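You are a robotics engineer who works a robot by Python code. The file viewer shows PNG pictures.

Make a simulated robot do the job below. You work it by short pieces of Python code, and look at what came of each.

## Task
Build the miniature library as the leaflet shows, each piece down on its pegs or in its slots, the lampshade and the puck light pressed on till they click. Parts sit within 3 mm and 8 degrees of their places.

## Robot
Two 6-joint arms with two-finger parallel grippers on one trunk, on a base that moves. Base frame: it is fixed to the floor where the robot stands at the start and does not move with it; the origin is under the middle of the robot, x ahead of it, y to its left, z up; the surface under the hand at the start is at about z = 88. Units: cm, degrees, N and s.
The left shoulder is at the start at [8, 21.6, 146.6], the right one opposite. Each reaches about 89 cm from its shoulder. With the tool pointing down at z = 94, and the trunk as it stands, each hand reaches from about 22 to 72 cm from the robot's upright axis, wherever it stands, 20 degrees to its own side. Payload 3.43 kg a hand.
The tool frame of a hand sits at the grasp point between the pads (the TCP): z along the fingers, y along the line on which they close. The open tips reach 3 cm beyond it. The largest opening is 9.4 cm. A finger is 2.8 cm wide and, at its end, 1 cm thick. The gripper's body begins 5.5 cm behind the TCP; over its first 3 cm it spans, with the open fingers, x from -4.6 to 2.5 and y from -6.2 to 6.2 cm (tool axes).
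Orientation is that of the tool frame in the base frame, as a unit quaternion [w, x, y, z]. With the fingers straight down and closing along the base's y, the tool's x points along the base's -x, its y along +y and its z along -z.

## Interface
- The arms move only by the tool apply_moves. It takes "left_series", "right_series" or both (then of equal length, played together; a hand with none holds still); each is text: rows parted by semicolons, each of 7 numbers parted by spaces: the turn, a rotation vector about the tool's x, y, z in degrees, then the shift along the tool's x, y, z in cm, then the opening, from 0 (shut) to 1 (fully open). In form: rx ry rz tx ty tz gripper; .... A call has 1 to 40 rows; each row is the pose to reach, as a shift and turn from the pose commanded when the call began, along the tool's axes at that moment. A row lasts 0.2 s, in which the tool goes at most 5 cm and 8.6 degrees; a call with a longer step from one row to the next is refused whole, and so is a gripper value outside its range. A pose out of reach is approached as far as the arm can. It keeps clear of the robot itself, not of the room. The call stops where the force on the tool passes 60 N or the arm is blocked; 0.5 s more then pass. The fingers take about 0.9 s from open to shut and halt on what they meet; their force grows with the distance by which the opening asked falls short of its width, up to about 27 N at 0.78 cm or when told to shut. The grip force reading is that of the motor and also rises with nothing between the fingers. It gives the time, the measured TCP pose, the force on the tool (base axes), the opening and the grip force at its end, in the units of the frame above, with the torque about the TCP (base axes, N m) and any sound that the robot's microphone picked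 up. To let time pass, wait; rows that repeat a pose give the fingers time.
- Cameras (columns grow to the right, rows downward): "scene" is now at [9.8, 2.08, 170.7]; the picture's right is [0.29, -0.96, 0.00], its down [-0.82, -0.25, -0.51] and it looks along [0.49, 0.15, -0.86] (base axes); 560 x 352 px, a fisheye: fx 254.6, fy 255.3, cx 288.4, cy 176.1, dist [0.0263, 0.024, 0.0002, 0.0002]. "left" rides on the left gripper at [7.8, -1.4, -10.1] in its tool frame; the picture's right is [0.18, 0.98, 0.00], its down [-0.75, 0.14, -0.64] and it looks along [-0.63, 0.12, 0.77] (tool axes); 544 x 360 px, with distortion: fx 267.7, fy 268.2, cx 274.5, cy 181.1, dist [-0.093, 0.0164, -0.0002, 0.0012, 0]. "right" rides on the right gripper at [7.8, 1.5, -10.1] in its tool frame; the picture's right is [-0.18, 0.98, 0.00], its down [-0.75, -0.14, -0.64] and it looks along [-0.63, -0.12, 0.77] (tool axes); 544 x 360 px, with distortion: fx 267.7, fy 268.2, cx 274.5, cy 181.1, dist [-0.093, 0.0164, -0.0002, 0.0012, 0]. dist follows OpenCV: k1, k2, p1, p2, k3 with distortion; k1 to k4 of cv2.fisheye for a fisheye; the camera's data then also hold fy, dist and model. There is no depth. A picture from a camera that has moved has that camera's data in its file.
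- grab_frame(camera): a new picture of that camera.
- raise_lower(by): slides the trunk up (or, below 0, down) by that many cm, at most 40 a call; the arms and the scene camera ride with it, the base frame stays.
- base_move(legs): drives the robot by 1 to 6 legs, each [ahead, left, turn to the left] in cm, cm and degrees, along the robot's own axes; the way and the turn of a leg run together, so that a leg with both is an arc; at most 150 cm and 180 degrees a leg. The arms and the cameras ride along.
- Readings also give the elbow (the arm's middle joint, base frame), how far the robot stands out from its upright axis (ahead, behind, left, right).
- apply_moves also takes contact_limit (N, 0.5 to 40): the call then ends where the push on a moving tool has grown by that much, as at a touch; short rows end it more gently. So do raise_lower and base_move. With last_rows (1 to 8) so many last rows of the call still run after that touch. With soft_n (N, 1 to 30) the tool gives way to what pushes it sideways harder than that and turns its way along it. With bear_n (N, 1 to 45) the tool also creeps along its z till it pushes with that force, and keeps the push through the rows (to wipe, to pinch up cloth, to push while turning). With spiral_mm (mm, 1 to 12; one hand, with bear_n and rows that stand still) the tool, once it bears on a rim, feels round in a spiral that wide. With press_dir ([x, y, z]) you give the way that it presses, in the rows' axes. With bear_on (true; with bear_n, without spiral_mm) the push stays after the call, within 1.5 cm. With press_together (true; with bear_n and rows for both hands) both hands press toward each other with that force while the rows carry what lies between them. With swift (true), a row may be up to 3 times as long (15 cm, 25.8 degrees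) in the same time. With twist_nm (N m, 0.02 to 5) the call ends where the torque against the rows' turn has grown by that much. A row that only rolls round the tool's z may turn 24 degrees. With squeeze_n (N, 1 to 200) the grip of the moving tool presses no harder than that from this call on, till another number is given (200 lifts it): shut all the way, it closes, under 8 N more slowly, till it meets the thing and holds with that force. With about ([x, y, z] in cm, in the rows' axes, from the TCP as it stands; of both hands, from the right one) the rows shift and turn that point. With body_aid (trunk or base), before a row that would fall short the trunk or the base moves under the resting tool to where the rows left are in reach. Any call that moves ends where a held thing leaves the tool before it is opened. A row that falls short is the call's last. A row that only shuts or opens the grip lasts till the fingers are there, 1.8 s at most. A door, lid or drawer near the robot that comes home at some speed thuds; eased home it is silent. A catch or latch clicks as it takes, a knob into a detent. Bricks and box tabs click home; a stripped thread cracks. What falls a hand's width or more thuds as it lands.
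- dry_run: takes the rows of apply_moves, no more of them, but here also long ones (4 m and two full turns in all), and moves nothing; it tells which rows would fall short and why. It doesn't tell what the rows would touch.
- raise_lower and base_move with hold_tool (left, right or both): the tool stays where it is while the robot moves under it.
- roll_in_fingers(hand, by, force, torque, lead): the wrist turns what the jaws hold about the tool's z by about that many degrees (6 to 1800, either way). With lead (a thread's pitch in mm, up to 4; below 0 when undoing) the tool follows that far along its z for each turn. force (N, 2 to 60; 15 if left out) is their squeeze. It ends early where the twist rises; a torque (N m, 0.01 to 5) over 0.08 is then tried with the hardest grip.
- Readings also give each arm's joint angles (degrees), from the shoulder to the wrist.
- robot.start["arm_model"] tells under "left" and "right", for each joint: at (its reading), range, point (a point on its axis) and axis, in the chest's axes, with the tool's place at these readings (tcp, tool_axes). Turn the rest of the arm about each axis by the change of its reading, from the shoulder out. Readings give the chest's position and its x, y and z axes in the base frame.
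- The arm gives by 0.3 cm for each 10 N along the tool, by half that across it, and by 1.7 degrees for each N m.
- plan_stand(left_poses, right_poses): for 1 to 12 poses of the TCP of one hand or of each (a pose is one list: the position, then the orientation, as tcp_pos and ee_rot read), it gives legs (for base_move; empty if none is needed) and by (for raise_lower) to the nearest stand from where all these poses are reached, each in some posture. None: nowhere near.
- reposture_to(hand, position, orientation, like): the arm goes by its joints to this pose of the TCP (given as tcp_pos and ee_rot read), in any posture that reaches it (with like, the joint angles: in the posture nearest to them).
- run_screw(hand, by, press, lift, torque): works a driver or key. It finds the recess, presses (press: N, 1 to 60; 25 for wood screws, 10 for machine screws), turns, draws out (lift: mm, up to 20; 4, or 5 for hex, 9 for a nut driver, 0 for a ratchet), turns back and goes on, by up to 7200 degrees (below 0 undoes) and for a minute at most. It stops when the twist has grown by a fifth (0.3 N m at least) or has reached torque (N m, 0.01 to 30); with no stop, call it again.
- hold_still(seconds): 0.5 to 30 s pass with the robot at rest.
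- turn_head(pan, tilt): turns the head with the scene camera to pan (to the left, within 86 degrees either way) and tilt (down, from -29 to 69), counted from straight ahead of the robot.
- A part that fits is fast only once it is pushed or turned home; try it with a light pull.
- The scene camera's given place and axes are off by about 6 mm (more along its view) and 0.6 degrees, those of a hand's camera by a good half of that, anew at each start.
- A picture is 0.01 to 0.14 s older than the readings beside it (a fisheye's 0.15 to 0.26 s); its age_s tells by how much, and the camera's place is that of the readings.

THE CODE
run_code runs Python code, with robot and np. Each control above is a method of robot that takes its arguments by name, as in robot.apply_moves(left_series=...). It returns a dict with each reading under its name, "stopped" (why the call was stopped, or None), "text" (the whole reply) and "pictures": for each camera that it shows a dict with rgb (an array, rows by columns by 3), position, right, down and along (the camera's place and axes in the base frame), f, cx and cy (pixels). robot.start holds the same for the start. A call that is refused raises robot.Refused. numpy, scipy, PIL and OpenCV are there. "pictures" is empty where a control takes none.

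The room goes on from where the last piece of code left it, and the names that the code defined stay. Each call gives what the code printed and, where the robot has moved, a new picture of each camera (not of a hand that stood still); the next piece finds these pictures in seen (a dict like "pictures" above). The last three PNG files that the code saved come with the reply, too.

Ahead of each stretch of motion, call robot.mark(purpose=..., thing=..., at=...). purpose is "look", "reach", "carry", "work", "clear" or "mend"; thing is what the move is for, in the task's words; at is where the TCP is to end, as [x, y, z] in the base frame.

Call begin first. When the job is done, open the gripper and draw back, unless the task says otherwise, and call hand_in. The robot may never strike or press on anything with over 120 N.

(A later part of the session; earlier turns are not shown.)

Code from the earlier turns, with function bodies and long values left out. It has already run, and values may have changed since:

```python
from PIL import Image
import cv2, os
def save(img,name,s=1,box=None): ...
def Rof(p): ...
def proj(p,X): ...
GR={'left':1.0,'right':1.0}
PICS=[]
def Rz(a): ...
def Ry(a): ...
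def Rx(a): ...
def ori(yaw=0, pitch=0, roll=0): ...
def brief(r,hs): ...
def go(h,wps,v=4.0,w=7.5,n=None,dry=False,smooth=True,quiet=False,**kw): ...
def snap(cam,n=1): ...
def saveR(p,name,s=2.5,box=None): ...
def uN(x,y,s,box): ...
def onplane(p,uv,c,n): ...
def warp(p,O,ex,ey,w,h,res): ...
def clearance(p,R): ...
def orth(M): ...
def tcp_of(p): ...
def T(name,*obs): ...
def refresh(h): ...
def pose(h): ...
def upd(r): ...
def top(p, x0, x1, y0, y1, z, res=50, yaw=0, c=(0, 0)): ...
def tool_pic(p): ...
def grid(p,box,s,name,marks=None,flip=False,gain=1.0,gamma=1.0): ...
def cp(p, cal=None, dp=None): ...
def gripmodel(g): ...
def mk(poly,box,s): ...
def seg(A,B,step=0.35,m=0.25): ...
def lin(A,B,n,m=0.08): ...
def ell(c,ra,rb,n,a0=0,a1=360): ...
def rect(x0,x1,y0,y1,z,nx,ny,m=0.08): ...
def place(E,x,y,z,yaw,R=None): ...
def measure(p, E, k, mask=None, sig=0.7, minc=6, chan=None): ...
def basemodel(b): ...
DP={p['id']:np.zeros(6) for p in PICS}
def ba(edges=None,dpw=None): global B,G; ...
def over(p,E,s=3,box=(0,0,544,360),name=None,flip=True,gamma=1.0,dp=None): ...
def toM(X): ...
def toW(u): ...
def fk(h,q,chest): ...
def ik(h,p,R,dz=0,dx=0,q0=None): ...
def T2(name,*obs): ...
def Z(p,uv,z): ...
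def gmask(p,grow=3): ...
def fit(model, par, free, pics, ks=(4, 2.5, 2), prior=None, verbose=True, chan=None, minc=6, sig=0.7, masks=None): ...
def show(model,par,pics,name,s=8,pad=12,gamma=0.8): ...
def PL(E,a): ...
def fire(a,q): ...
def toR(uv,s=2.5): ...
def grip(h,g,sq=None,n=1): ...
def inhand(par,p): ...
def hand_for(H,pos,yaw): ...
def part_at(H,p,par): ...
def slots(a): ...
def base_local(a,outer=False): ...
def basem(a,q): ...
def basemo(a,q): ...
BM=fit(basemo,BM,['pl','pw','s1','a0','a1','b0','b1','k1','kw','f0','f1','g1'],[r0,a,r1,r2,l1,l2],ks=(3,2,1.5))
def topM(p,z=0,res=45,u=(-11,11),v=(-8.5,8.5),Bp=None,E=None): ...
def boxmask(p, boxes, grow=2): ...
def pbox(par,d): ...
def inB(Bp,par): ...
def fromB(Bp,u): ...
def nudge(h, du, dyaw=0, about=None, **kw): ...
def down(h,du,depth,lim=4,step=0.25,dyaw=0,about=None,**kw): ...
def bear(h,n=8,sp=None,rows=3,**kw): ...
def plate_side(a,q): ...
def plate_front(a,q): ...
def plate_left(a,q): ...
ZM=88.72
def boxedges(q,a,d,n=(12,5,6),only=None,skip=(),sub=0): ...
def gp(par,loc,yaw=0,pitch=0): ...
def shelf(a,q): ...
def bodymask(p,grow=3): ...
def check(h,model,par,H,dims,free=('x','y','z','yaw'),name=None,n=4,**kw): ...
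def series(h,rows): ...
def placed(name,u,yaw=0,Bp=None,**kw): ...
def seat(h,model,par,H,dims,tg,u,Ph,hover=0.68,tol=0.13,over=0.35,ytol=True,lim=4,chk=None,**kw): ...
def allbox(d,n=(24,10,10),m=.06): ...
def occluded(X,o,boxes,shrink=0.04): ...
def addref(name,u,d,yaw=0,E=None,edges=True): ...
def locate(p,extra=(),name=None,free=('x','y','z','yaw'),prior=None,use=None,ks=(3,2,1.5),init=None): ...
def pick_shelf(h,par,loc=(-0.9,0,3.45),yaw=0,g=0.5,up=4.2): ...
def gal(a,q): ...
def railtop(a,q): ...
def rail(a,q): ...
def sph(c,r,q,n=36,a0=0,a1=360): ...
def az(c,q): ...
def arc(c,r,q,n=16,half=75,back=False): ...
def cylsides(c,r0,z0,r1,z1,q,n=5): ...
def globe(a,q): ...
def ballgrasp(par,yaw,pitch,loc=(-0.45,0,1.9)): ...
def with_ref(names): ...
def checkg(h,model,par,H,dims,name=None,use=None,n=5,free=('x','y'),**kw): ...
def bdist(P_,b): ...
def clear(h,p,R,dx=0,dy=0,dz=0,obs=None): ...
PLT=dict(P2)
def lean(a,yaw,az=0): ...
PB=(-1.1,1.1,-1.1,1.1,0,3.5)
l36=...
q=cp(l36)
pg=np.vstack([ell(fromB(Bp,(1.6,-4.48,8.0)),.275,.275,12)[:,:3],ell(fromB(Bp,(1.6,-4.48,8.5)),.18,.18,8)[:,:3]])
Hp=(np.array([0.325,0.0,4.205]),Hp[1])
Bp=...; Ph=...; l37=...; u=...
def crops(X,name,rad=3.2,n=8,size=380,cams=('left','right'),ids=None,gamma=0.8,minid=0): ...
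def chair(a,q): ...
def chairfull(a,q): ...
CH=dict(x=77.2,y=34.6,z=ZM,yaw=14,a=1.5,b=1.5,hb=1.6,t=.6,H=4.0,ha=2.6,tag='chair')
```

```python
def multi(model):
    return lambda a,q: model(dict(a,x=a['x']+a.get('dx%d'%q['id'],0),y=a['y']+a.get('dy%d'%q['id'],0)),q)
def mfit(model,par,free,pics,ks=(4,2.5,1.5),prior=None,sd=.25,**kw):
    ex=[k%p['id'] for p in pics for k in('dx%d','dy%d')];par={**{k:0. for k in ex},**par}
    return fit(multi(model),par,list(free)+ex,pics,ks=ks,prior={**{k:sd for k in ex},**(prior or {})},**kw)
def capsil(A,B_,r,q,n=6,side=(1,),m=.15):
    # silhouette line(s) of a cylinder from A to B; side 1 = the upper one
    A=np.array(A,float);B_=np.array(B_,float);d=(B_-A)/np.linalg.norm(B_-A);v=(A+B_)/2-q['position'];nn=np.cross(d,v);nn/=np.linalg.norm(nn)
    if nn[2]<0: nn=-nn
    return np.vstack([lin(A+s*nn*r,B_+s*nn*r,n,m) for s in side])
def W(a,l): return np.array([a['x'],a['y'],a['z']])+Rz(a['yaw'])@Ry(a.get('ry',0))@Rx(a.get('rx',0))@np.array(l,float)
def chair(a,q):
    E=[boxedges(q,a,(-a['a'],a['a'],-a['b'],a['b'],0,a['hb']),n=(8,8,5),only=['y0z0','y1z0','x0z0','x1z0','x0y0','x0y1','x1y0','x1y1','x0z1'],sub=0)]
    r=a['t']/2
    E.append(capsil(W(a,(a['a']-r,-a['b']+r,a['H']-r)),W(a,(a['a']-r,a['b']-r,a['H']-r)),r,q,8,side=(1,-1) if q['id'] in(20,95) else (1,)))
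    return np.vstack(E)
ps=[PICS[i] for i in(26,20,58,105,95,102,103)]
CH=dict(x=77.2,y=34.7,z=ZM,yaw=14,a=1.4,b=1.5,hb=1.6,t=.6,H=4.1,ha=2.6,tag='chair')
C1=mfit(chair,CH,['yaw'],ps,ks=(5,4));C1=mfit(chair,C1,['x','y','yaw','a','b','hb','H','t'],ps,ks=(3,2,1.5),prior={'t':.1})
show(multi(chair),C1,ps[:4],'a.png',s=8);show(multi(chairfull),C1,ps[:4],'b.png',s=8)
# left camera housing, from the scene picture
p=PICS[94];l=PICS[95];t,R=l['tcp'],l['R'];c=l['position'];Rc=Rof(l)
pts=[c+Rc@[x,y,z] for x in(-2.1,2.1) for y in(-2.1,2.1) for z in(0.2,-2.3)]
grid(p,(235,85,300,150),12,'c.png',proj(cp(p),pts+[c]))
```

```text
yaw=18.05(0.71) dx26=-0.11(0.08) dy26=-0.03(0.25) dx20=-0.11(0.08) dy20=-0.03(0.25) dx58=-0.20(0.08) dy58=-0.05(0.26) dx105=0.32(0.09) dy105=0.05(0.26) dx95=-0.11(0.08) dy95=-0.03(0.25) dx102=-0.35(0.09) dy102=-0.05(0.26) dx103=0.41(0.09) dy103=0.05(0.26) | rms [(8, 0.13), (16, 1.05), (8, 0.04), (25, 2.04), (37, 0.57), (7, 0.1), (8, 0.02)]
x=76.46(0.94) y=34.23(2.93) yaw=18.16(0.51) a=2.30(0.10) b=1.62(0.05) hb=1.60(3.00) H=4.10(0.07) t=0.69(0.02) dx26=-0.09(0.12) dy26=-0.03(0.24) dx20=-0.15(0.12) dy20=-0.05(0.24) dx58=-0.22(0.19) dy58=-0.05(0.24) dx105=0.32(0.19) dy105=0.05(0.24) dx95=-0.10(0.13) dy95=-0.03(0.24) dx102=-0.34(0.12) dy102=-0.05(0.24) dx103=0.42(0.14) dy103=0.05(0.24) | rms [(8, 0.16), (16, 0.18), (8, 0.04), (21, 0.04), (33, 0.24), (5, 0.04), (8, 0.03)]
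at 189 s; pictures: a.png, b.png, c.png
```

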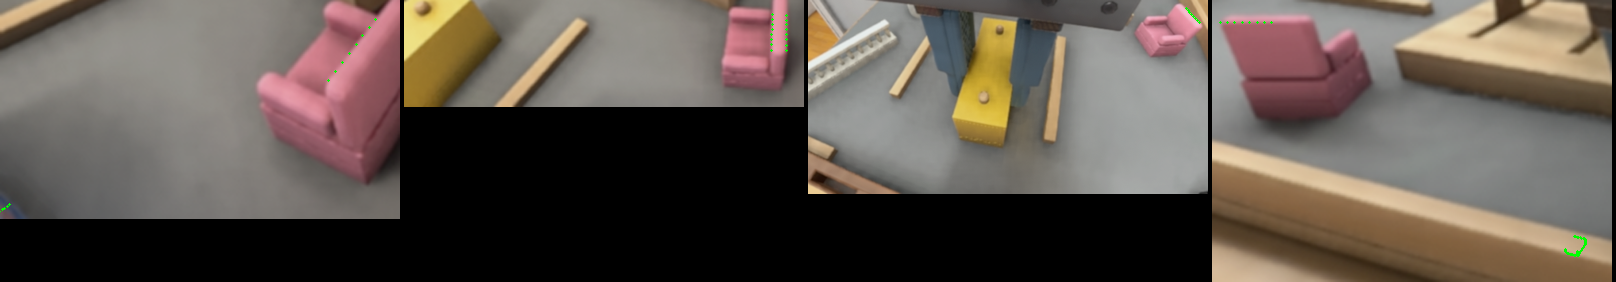

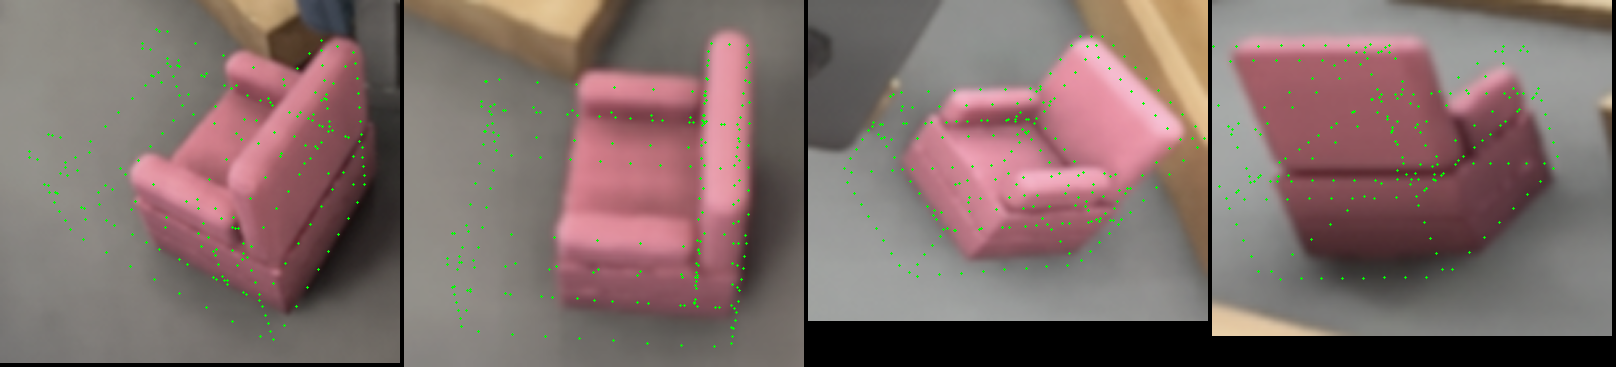

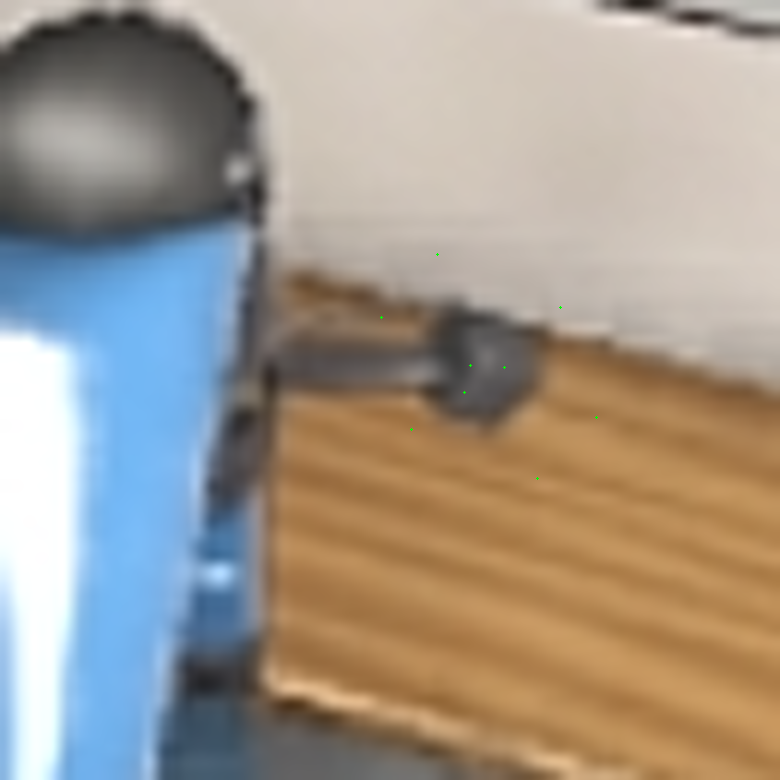

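```python
def chair(a,q):
    E=[PL(boxedges(q,a,(-a['a'],a['a'],-a['b'],a['b'],0,a['hb']),n=(8,8,5),only=['y0z0','y1z0','x0z0','x1z0','x0y0','x0y1','x1y0','x1y1','x0z1'],sub=0),a)]
    r=a['t']/2
    E.append(capsil(W(a,(a['a']-r,-a['b']+r,a['H']-r)),W(a,(a['a']-r,a['b']-r,a['H']-r)),r,q,8,side=(1,-1) if q['id'] in(20,95) else (1,)))
    return np.vstack(E)
C1=mfit(chair,CH,['yaw'],ps,ks=(4,3));C1=mfit(chair,C1,['x','y','yaw','a','b','hb','H','t'],ps,ks=(3,2,1.5),prior={'t':.1})
show(multi(chair),C1,ps[:4],'a.png',s=8);show(multi(chairfull),C1,ps[:4],'b.png',s=8)
```

```text
yaw=18.09(0.31) dx26=-0.14(0.01) dy26=0.09(0.01) dx20=-0.25(0.02) dy20=0.12(0.02) dx58=-0.16(0.02) dy58=-0.09(0.02) dx105=-0.16(0.03) dy105=0.10(0.03) dx95=-0.18(0.01) dy95=0.19(0.02) dx102=-0.11(0.03) dy102=0.08(0.02) dx103=0.20(0.02) dy103=0.67(0.04) | rms [(35, 0.8), (41, 1.61), (47, 0.98), (31, 1.83), (47, 0.61), (29, 0.87), (27, 0.58)]
x=77.10(0.12) y=34.72(0.13) yaw=17.66(0.25) a=1.51(0.01) b=1.58(0.01) hb=1.43(0.02) H=3.90(0.02) t=0.71(0.01) dx26=-0.22(0.12) dy26=0.18(0.13) dx20=-0.19(0.12) dy20=0.22(0.13) dx58=0.07(0.12) dy58=0.09(0.13) dx105=-0.28(0.12) dy105=-0.05(0.13) dx95=-0.08(0.12) dy95=0.25(0.13) dx102=-0.10(0.12) dy102=-0.03(0.13) dx103=-0.02(0.12) dy103=0.36(0.13) | rms [(42, 0.45), (41, 0.31), (45, 0.59), (30, 0.51), (49, 0.48), (24, 0.17), (26, 0.29)]
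at 189 s; pictures: a.png, b.png
```

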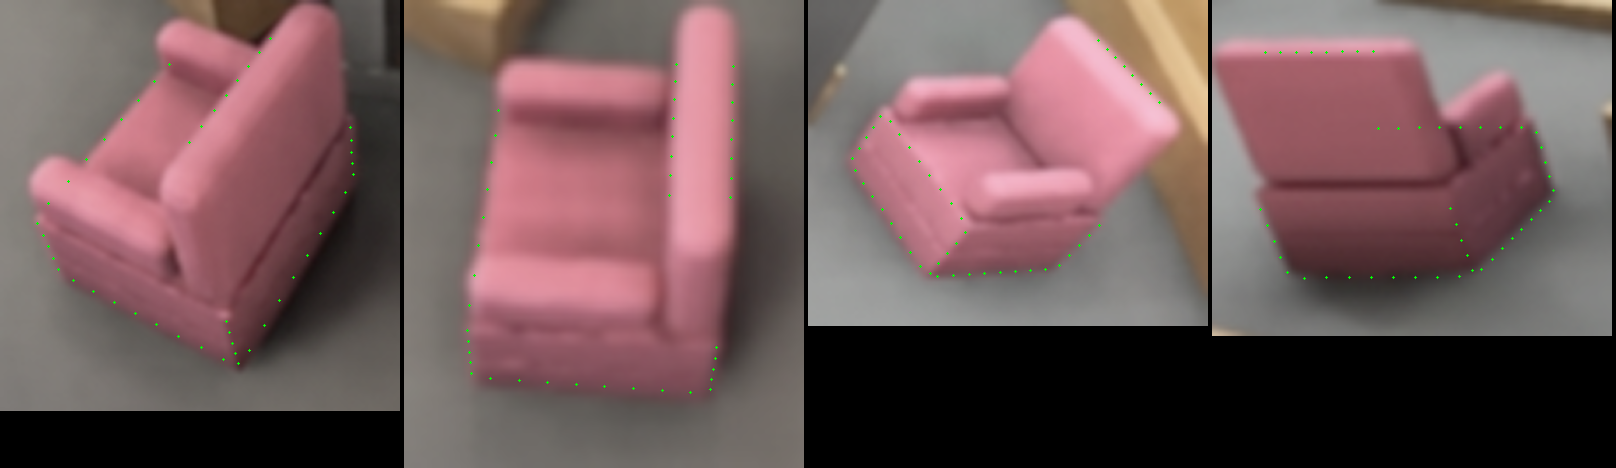

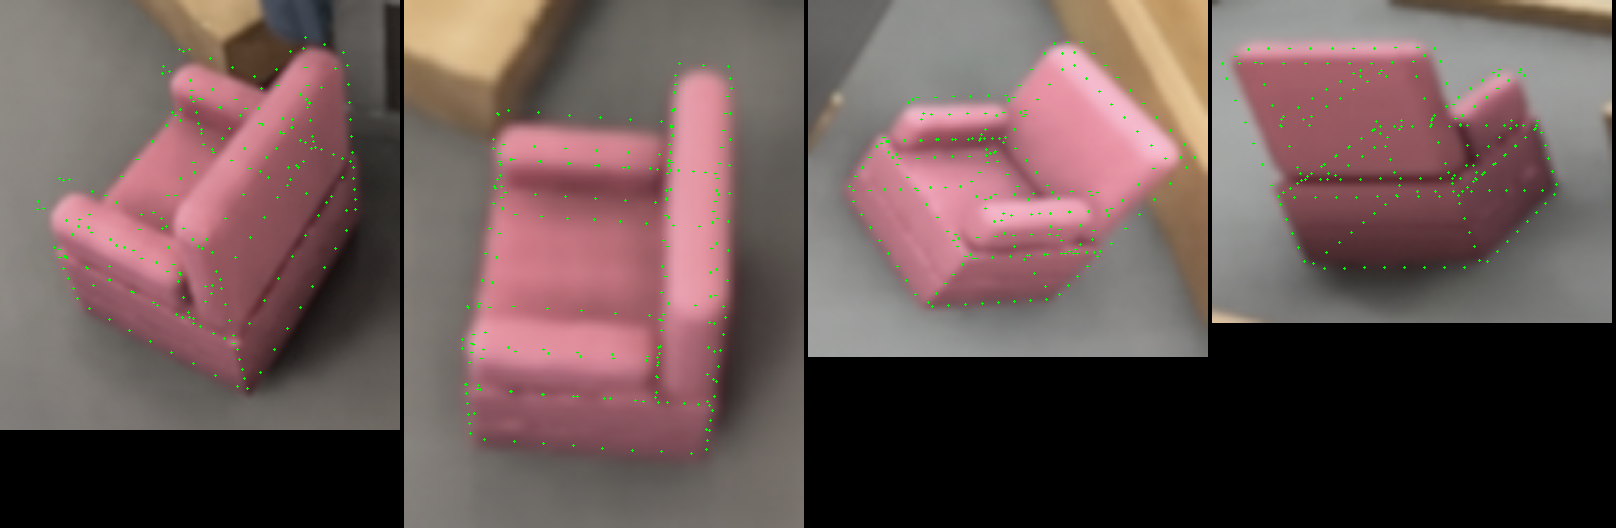

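```python
CH=dict(x=77.0,y=34.85,z=ZM,yaw=17.7,a=1.5,b=1.58,hb=1.45,t=.7,H=4.0,ha=2.4,tag='chair')
def tipgrasp(par,loc,yaw,pitch):
    # loc: where the middle of the finger tips is to be, in the part's frame
    R=ori(par['yaw']+yaw,pitch);return W(dict(par,rx=0,ry=0),loc)-R[:,2]*3.0,R
Pg,Rg=tipgrasp(CH,(1.15,0.1,2.8),-90,7);print(Pg)
p,R=pose('left')
robot.mark(purpose='clear',thing='plant',at=(p-R[:,2]*5).round(1).tolist())
grip('left',0.36)
robot.mark(purpose='reach',thing='armchair',at=Pg.round(1).tolist())
w=[(p-R[:,2]*5.5,R,0.36),((68,20,108.5),lean(12,-35),0.3),((78,31,104),ori(-70,5),0.27),(Pg-Rg[:,2]*4.5,Rg,0.27)]
r=go('left',w,dry=True)
if 'every row' in r['text']:
    go('left',w)
    addref('plant',(1.6,-4.48,8.0),PB,edges=False)
    l38=snap('left',5)
    C2=fit(chair,CH,['x','y','yaw'],[l38],ks=(5,3,1.5),masks=[gmask(l38,1)])
    show(chair,C2,[l38],'a.png',s=9,pad=25);print(inhand(C2,l38)[0])
    s=snap('scene',3);save(s,'b.png',6,(200,140,380,280))
```

```text
[77.95 35.64 94.5 ]
left p [ 60.6    5.54 102.43] yaw/roll/pitch [-2.31 -0.28 20.18] F [-0.2, -0.4, -0.4] T [0.0, 0.03, 0.04] w 3.38 gf 0.1
  t 189.8 stopped: None ["left joints allow a turn about the tool's z of: [210.0, -130.0]"]
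14 every row is in reach
left p [78.03 36.   99.57] yaw/roll/pitch [-72.4   -0.04   7.  ] F [0.6, -0.6, -0.4] T [0.0, 0.0, 0.03] w 2.6 gf 0.1
  t 193.2 stopped: None ["left joints allow a turn about the tool's z of: [90.0, -250.0]"]
x=76.91(0.02) y=34.88(0.02) yaw=16.24(0.79) | rms [(27, 0.61)]
[ 0.6  -1.4  10.86]
at 193 s; pictures: scene, left, a.png, b.png
```

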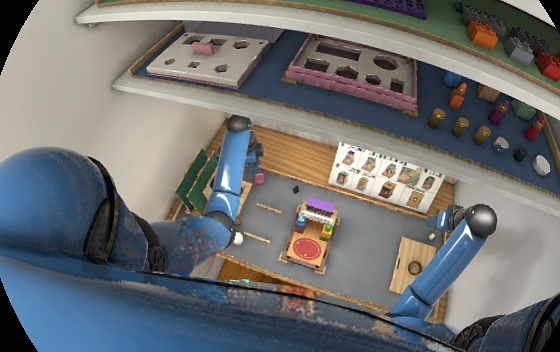

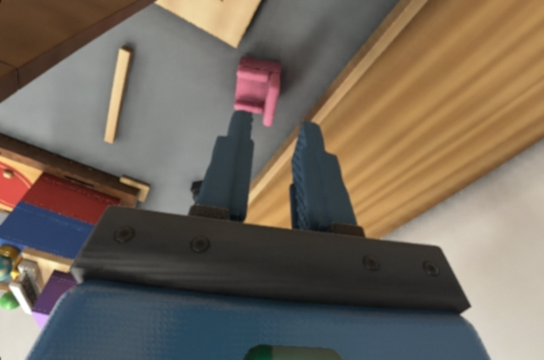

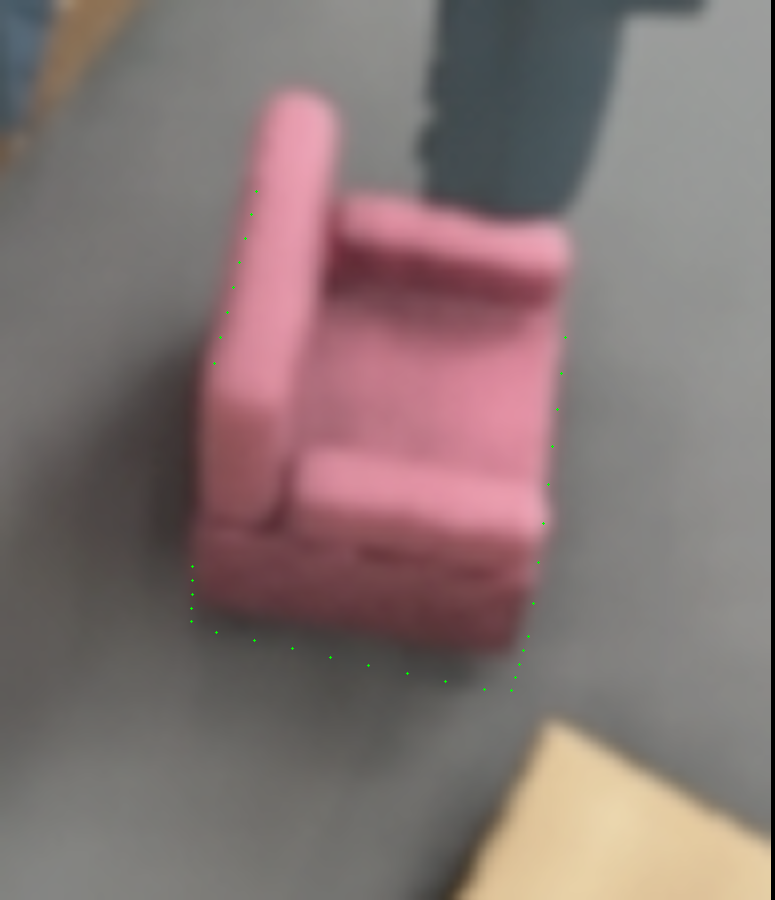

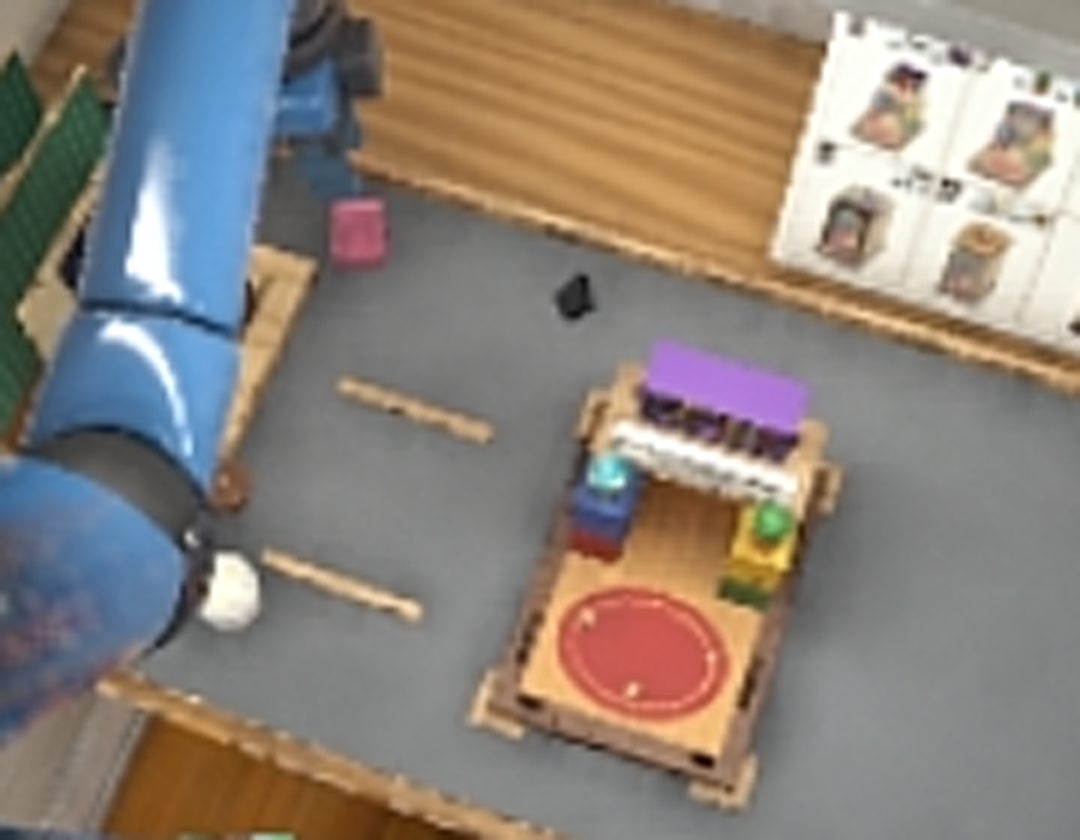

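```python
def chair2(a,q):
    E=[PL(boxedges(q,a,(-a['a'],a['a'],-a['b'],a['b'],0,a['hb']),n=(12,6,5),only=['y0z0','y1z0','x0z0','x1z0','x0y0','x0y1','x1y0','x1y1','x0z1'],sub=0),a)]
    r=a['t']/2
    if not a.get('held'):
        E.append(capsil(W(a,(a['a']-r,-a['b']+r,a['H']-r)),W(a,(a['a']-r,a['b']-r,a['H']-r)),r,q,6))
        E.append(capsil(W(a,(-a['a']+.2,-a['b']+.28,a['ha']-.25)),W(a,(a['a']-1.0,-a['b']+.28,a['ha']-.25)),.27,q,8))
    return np.vstack(E)
C2=fit(chair2,dict(C2,x=77.0,y=34.55,yaw=17.5),['x','y','yaw'],[l38],ks=(4,2,1.5),masks=[bodymask(l38)],chan=[1,-1,0],minc=4)
C2=fit(chair2,C2,['x','y','yaw','ha','a'],[l38],ks=(2,1.5),masks=[bodymask(l38)],chan=[1,-1,0],minc=4)
show(chair2,C2,[l38],'a.png',s=9,pad=25);print(inhand(C2,l38)[0])
# back wall's far edge and arch, seen from here
saveR(l38,'b.png',2.5)
```

```text
x=77.07(0.01) y=34.59(0.01) yaw=17.61(0.57) | rms [(42, 0.38)]
x=77.06(0.01) y=34.60(0.01) yaw=17.28(0.49) ha=2.57(0.03) a=1.51(0.01) | rms [(42, 0.2)]
[ 0.29 -1.34 10.9 ]
at 193 s; pictures: a.png, b.png
```

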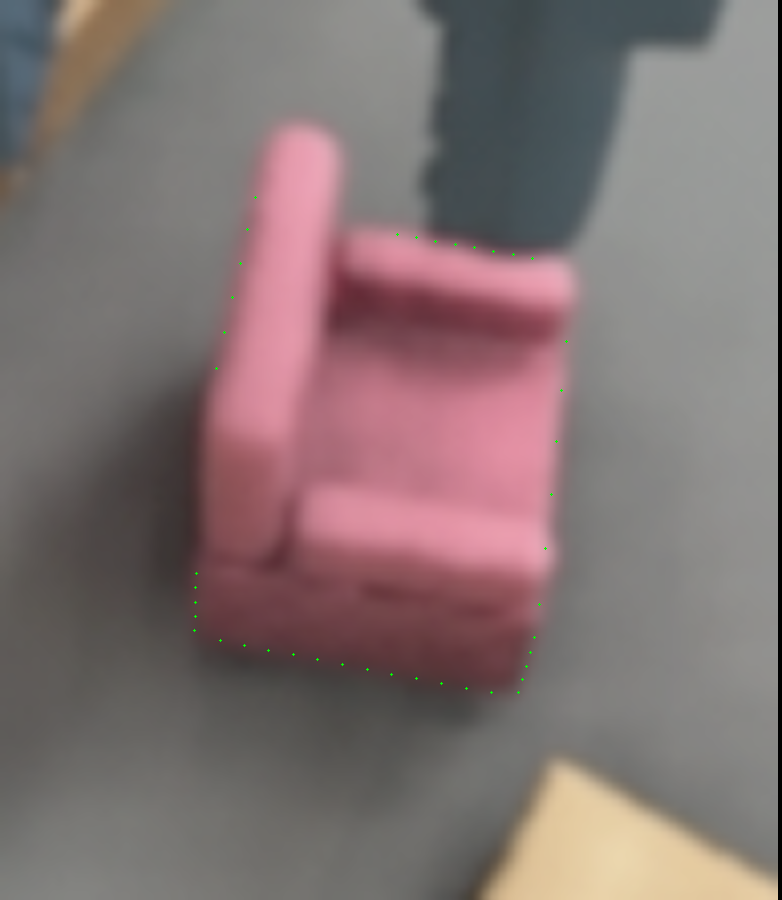

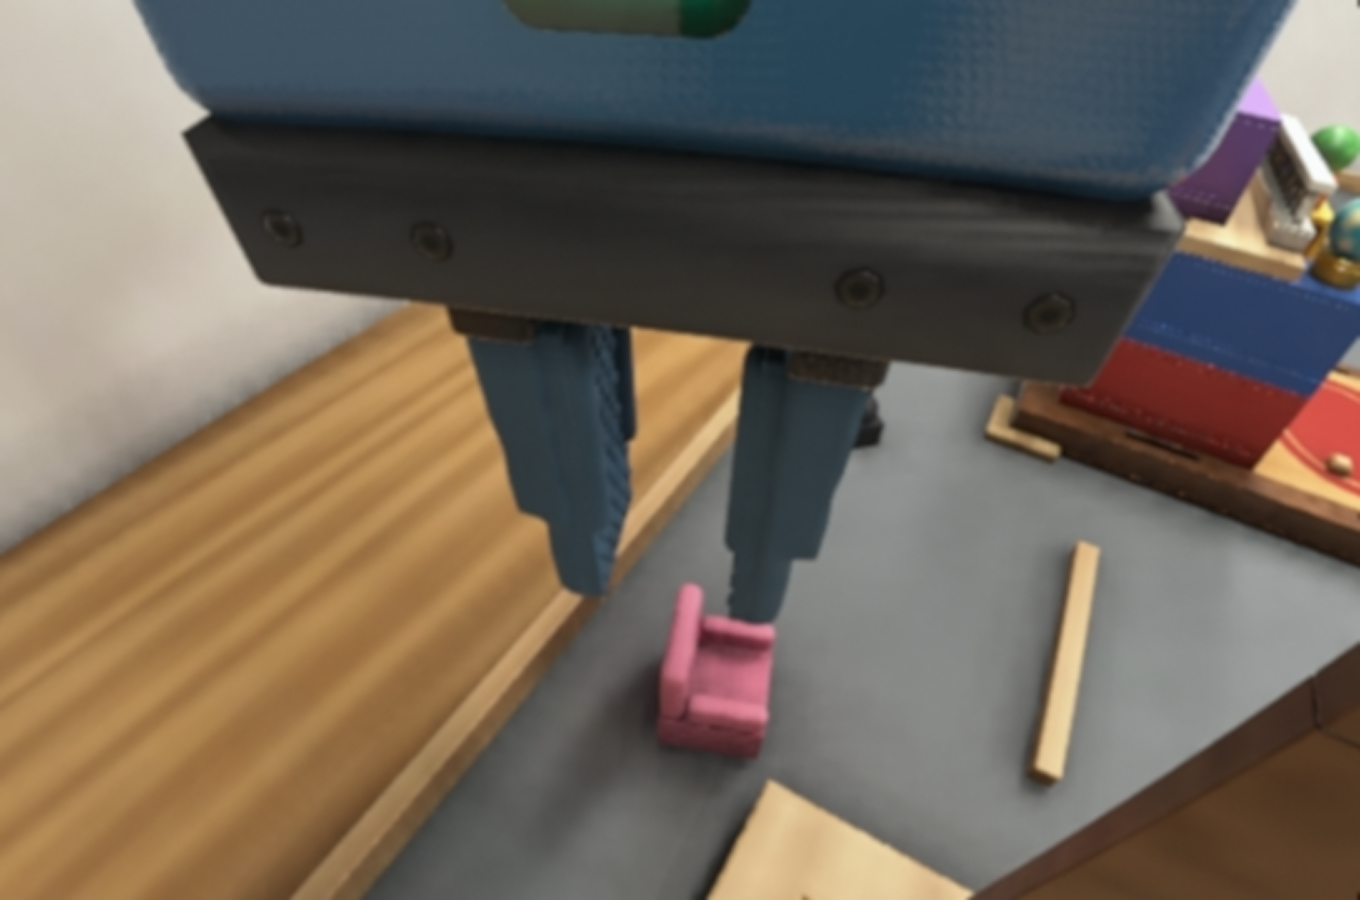

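```python
CH=dict(C2,a=1.5,ha=2.5)
Pg,Rg=tipgrasp(CH,(1.15,0.1,2.85),-90,7);print(Pg)
robot.mark(purpose='reach',thing='armchair',at=Pg.round(1).tolist())
go('left',[(Pg-Rg[:,2]*2,Rg,0.25),(Pg,Rg,0.25)],v=1.5)
l39=snap('left',5)
C3=fit(chair2,dict(CH,held=1),['x','y','yaw'],[l39],ks=(5,3,1.5),masks=[gmask(l39,1)],chan=[1,-1,0],minc=4)
show(chair2,C3,[l39],'a.png',s=9,pad=35);print(inhand(C3,l39)[0])
```

```text
[78.02 35.39 94.55]
left p [77.97 35.69 94.44] yaw/roll/pitch [-73.06  -0.13   6.92] F [-1.0, 0.7, 0.9] T [0.0, 0.02, -0.01] w 2.87 gf 0.0
  t 195.2 stopped: None ["left joints allow a turn about the tool's z of: [90.0, -250.0]"]
x=77.25(0.02) y=34.88(0.01) yaw=18.16(0.74) | rms [(23, 0.13)]
[ 0.13 -0.91  5.75]
at 195 s; pictures: scene, left, a.png
```

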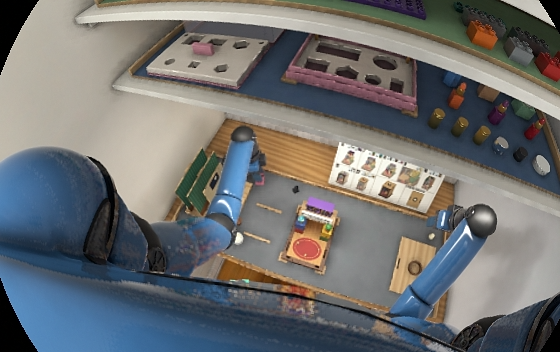

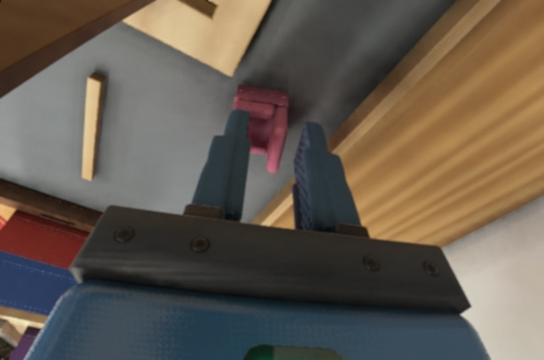

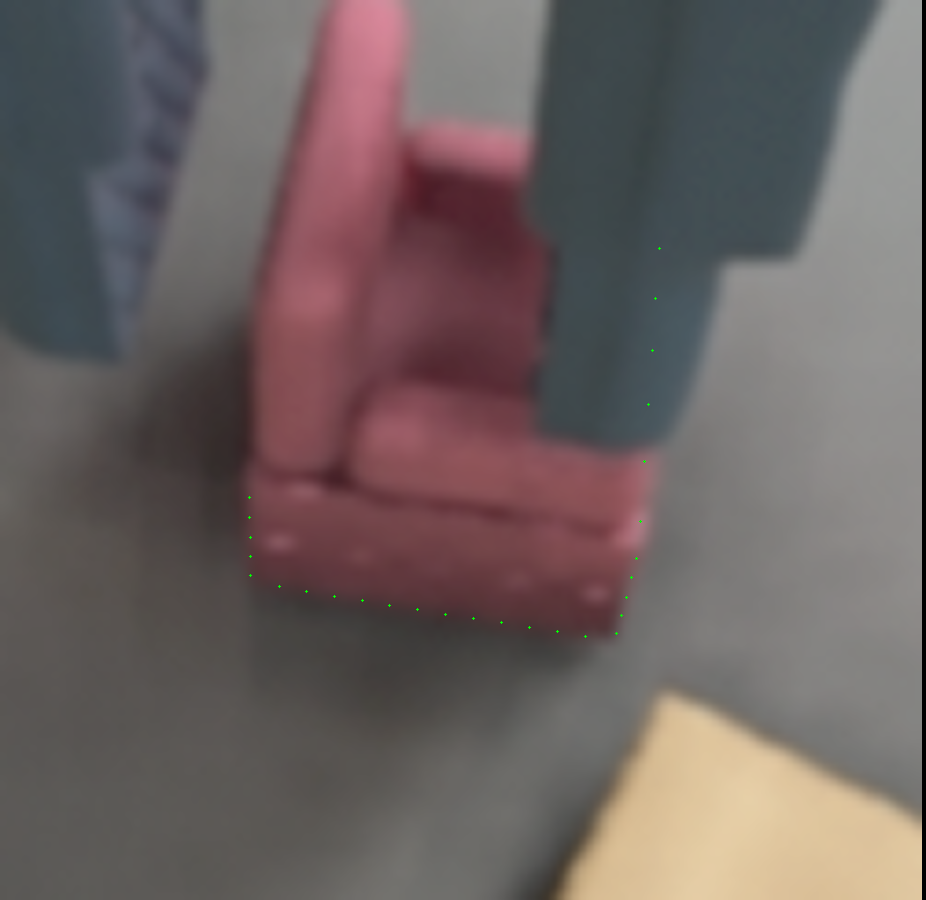

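```python
def close(h,dy=0,dx=0,dz=0,sq=12):
    g=GR[h];s='0 0 0 %.3f %.3f %.3f %.3f; 0 0 0 %.3f %.3f %.3f 0'%(dx,dy,dz,max(g-0.04,0),dx,dy,dz)
    r=upd(robot.apply_moves(**{h+'_series':s},squeeze_n=sq));GR[h]=0;brief(r,[h]);return r
close('left',dy=0.22,sq=14)
l40=snap('left',6)
Hc=(np.array([0.13,-1.15,5.75]),ori(-90,7).T)
C4=part_at(Hc,l40,dict(CH,held=1))
C4=fit(chair2,C4,['x','y','yaw'],[l40],ks=(4,2,1.5),masks=[gmask(l40,1)],chan=[1,-1,0],minc=4)
show(chair2,C4,[l40],'a.png',s=9,pad=35);print(inhand(C4,l40)[0],C4['z'])
```

```text
left p [78.21 35.43 94.47] yaw/roll/pitch [-73.03  -0.15   6.73] F [-0.4, 0.1, 2.9] T [0.05, 0.06, -0.02] w 0.62 gf 19.2
  t 196.5 stopped: None ["left joints allow a turn about the tool's z of: [90.0, -250.0]"]
x=77.27(0.01) y=34.49(0.01) yaw=16.19(0.51) | rms [(27, 0.26)]
[ 0.05 -1.17  5.76] 88.74745075458777
at 197 s; pictures: scene, left, a.png
```

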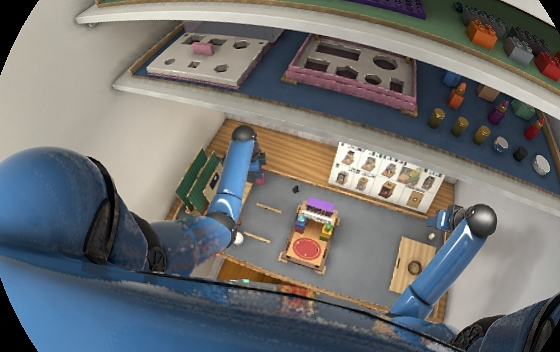

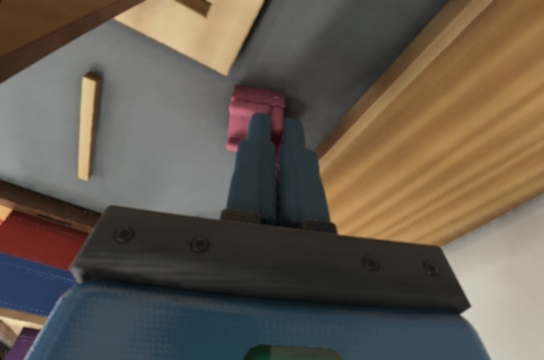

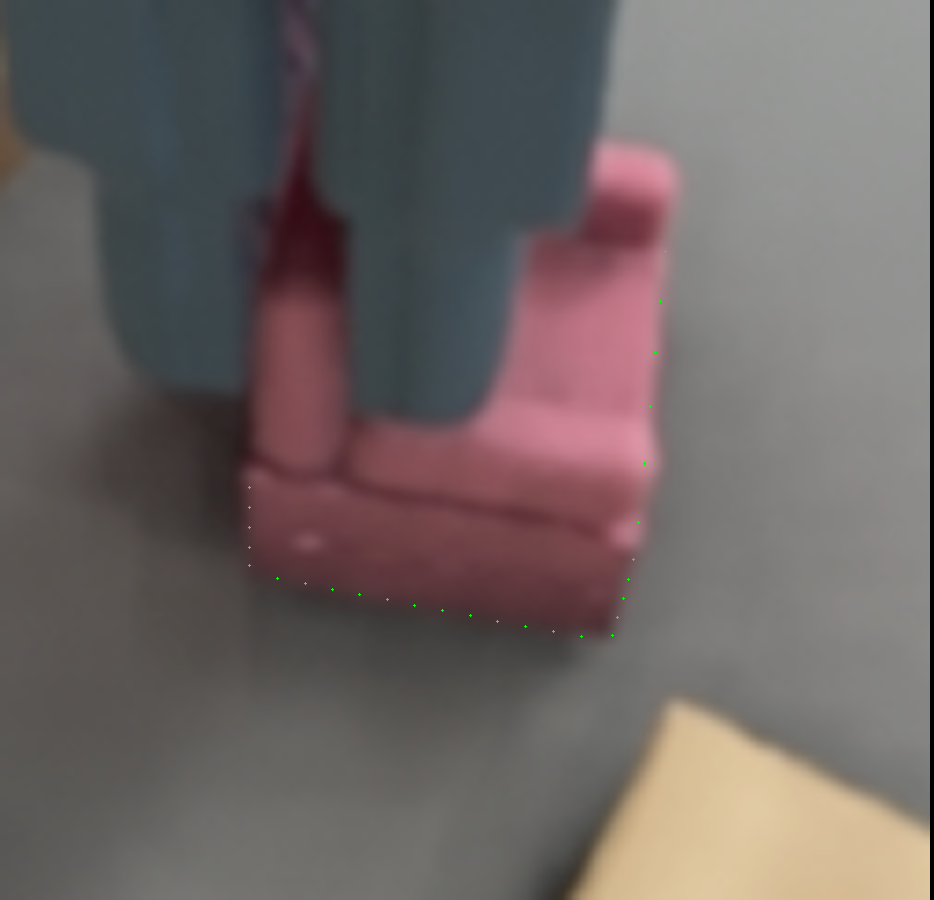

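```python
Hc=(np.array([0.08,-1.17,5.76]),ori(-90,6.9).T);CB=(-1.5,1.5,-1.6,1.6,0,4.0);CHh=dict(CH,held=1)
ph,Rh=hand_for(Hc,fromB(BM,(-3.55,3.63,2.0)),BM['yaw']+90);print(ph)
robot.mark(purpose='carry',thing='armchair',at=ph.round(1).tolist())
p,R=pose('left')
w=[(p+[0.2,-0.3,3],R),((76,30,101.5),ori(-62,5)),((66,24,102),ori(-30,7)),((57.5,20.5,101),ori(-6,7)),(ph+[-0.3,1,1.2],Rh),(ph,Rh)]
r=go('left',w,dry=True)
def checkc(h,model,par,H,dims,name=None,use=None,n=5,free=('x','y','yaw'),chan=None,minc=5,ks=(2.5,1.5),**kw):
    p=snap(h,n);Ph=part_at(H,p,par)
    Ph=fit(model,Ph,list(free),[p],ks=ks,masks=[gmask(p,1)],prior={'x':.2,'y':.2,'z':.06,'yaw':1,'rx':3,'ry':3},chan=chan,minc=minc)
    Bp=locate(p,[pbox(Ph,dims)],name);u=inB(Bp,Ph);print('part in plate frame',u,'tilt %.1f %.1f'%(Ph['rx'],Ph['ry']),' by readings',inB(BM,Ph),'hand',inhand(Ph,p)[0])
    return p,Ph,Bp,u
if 'every row' in r['text']:
    go('left',w)
    l41,Ph,Bp,u=checkc('left',chair2,CHh,Hc,CB,name='a.png')
    show(chair2,Ph,[l41],'b.png',s=9,pad=35)
```

```text
[56.53 15.05 98.28]
13 every row is in reach
left p [56.15 15.08 97.94] yaw/roll/pitch [-2.64  0.14  7.26] F [0.0, 0.0, -0.4] T [-0.05, 0.0, 0.01] w 0.62 gf 19.0
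  t 199.6 stopped: None ["left joints allow a turn about the tool's z of: [200.0, -140.0]"]
x=56.76(0.01) y=13.92(0.01) yaw=86.87(0.52) | rms [(27, 0.35)]
x=60.41(0.01) y=9.99(0.01) z=90.46(0.01) yaw=-2.71(0.04) | rms [(276, 0.3)]
part in plate frame [-3.82  3.76  1.75 89.58] tilt -0.4 -0.1  by readings [-3.88  3.68  1.66 89.57] hand [ 0.06 -1.15  5.76]
at 200 s; pictures: scene, left, a.png, b.png
```

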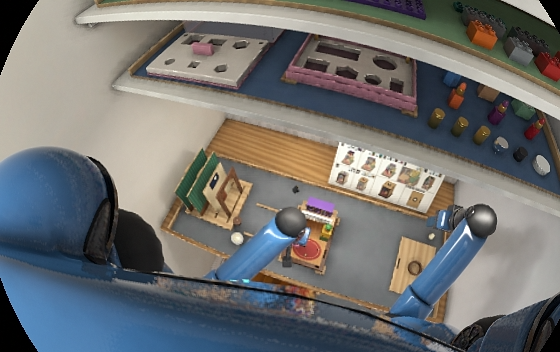

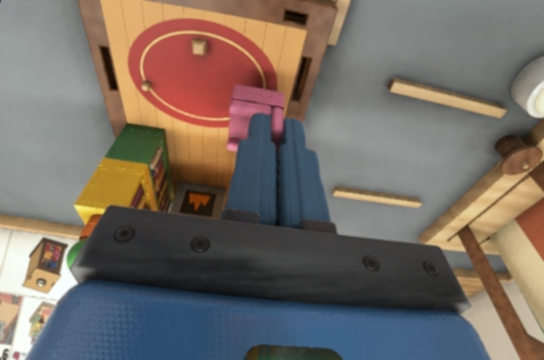

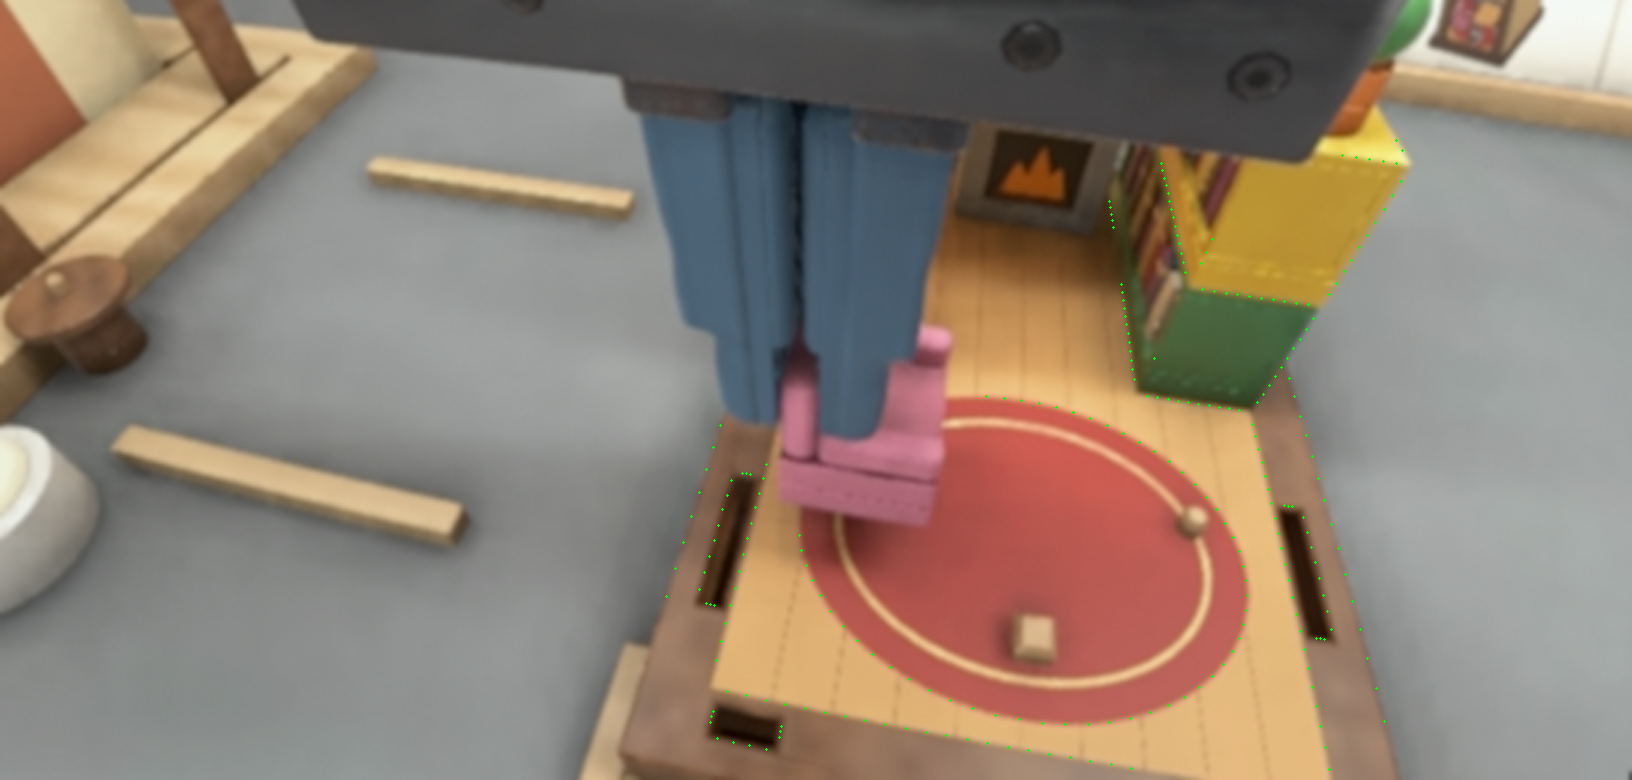

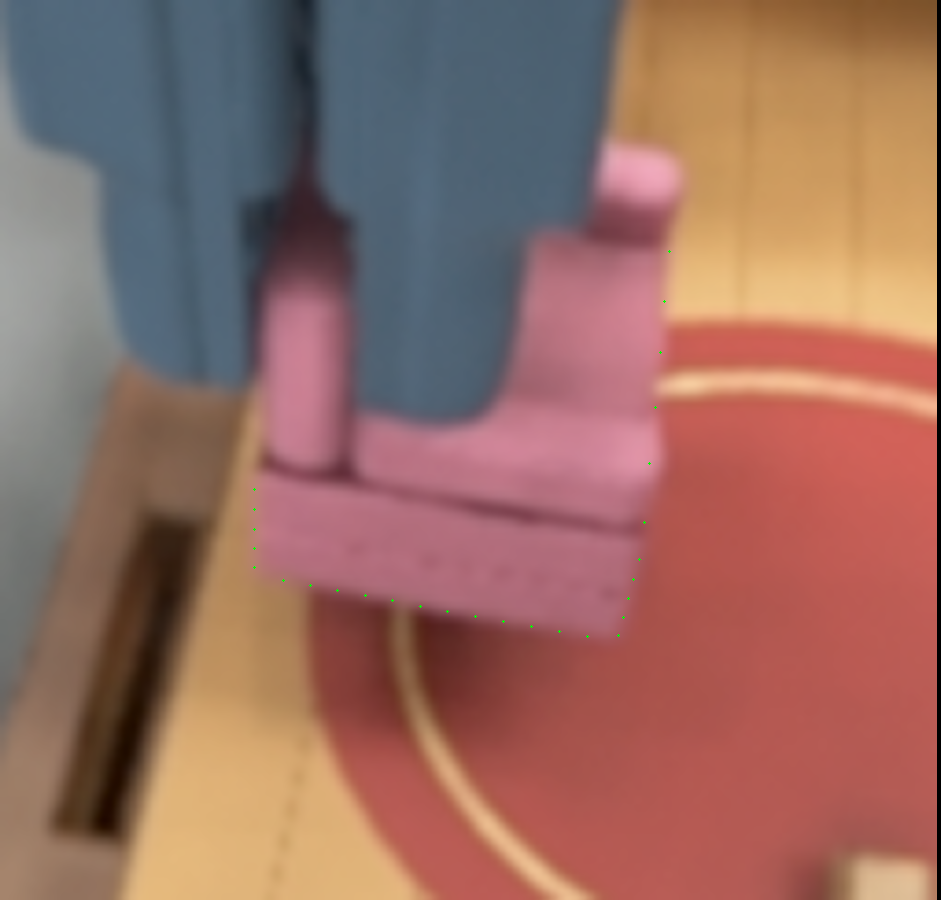

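```python
def pegview(u,name,n=8,rad=1.0,sq=True,hw=0.38,tw=0.26,ids=None):
    X=fromB(BM,(u[0],u[1],.25));out=[]
    for p in PICS:
        if p['cam']=='scene' or (ids and p['id'] not in ids): continue
        q=cp(p,dp=DP.get(p['id']));c=(X-q['position'])@Rof(q)
        if c[2]<3 or np.hypot(c[0],c[1])>1.2*c[2]: continue
        uv=proj(q,X)
        if not(8<uv[0]<536 and 8<uv[1]<352) or gmask(p,6)[int(uv[1]),int(uv[0])]: continue
        out.append((np.linalg.norm(c)*(1 if p['cam']=='left' else .75),p))
    out.sort(key=lambda t:t[0]);res=[];sp=[]
    for d,p in out:
        if any(np.linalg.norm(p['position']-s)<2 for s in sp): continue
        sp.append(p['position']);res.append(p)
        if len(res)>=n: break
    return res
import io,contextlib
BPC={}
def Bof(p):
    if p['id'] not in BPC:
        with contextlib.redirect_stdout(io.StringIO()): BPC[p['id']]=locate(p,use=['base'],ks=(4,2.5,1.5))
    return BPC[p['id']]
def pegsheet(u,ps,name,sq=True,hw=.38,tw=.26,hh=.5):
    ims=[]
    for p in ps:
        B_=Bof(p);q=cp(p,dp=DP.get(p['id']))
        E=np.vstack([rect(u[0]-hw,u[0]+hw,u[1]-hw,u[1]+hw,0,3,3,0),rect(u[0]-tw,u[0]+tw,u[1]-tw,u[1]+tw,hh,3,3,0)]) if sq else np.vstack([ell((*u,0),hw,hw,12),ell((*u,hh),tw,tw,8)])
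        uv=proj(q,PL(E,B_)[:,:3]);c=uv.mean(0).round().astype(int);r=12
        pp=dict(p,rgb=np.pad(p['rgb'],((20,20),(20,20),(0,0))));im=grid(pp,(c[0]-r+20,c[1]-r+20,c[0]+r+20,c[1]+r+20),16,None,uv+20,True).copy()
        cv2.putText(im,'%d %s az%.0f'%(p['id'],p['cam'][0],az(fromB(BM,(*u,0)),p)),(4,18),0,.6,(255,255,0),2);ims.append(im)
    while len(ims)%4: ims.append(ims[0]*0)
    Image.fromarray(np.vstack([np.hstack(ims[i:i+4]) for i in range(0,len(ims),4)])).save(name)
pc=pegview((-3.45,3.63),None);pegsheet((-3.45,3.63),pc,'a.png')
pk=pegview((-6.7,-.2),None);pegsheet((-6.7,-.2),pk,'b.png')
pt=pegview((-3.5,-3.83),None);pegsheet((-3.5,-3.83),pt,'c.png',sq=False,hw=.29,tw=.18)
```

```text
at 200 s; pictures: a.png, b.png, c.png
```

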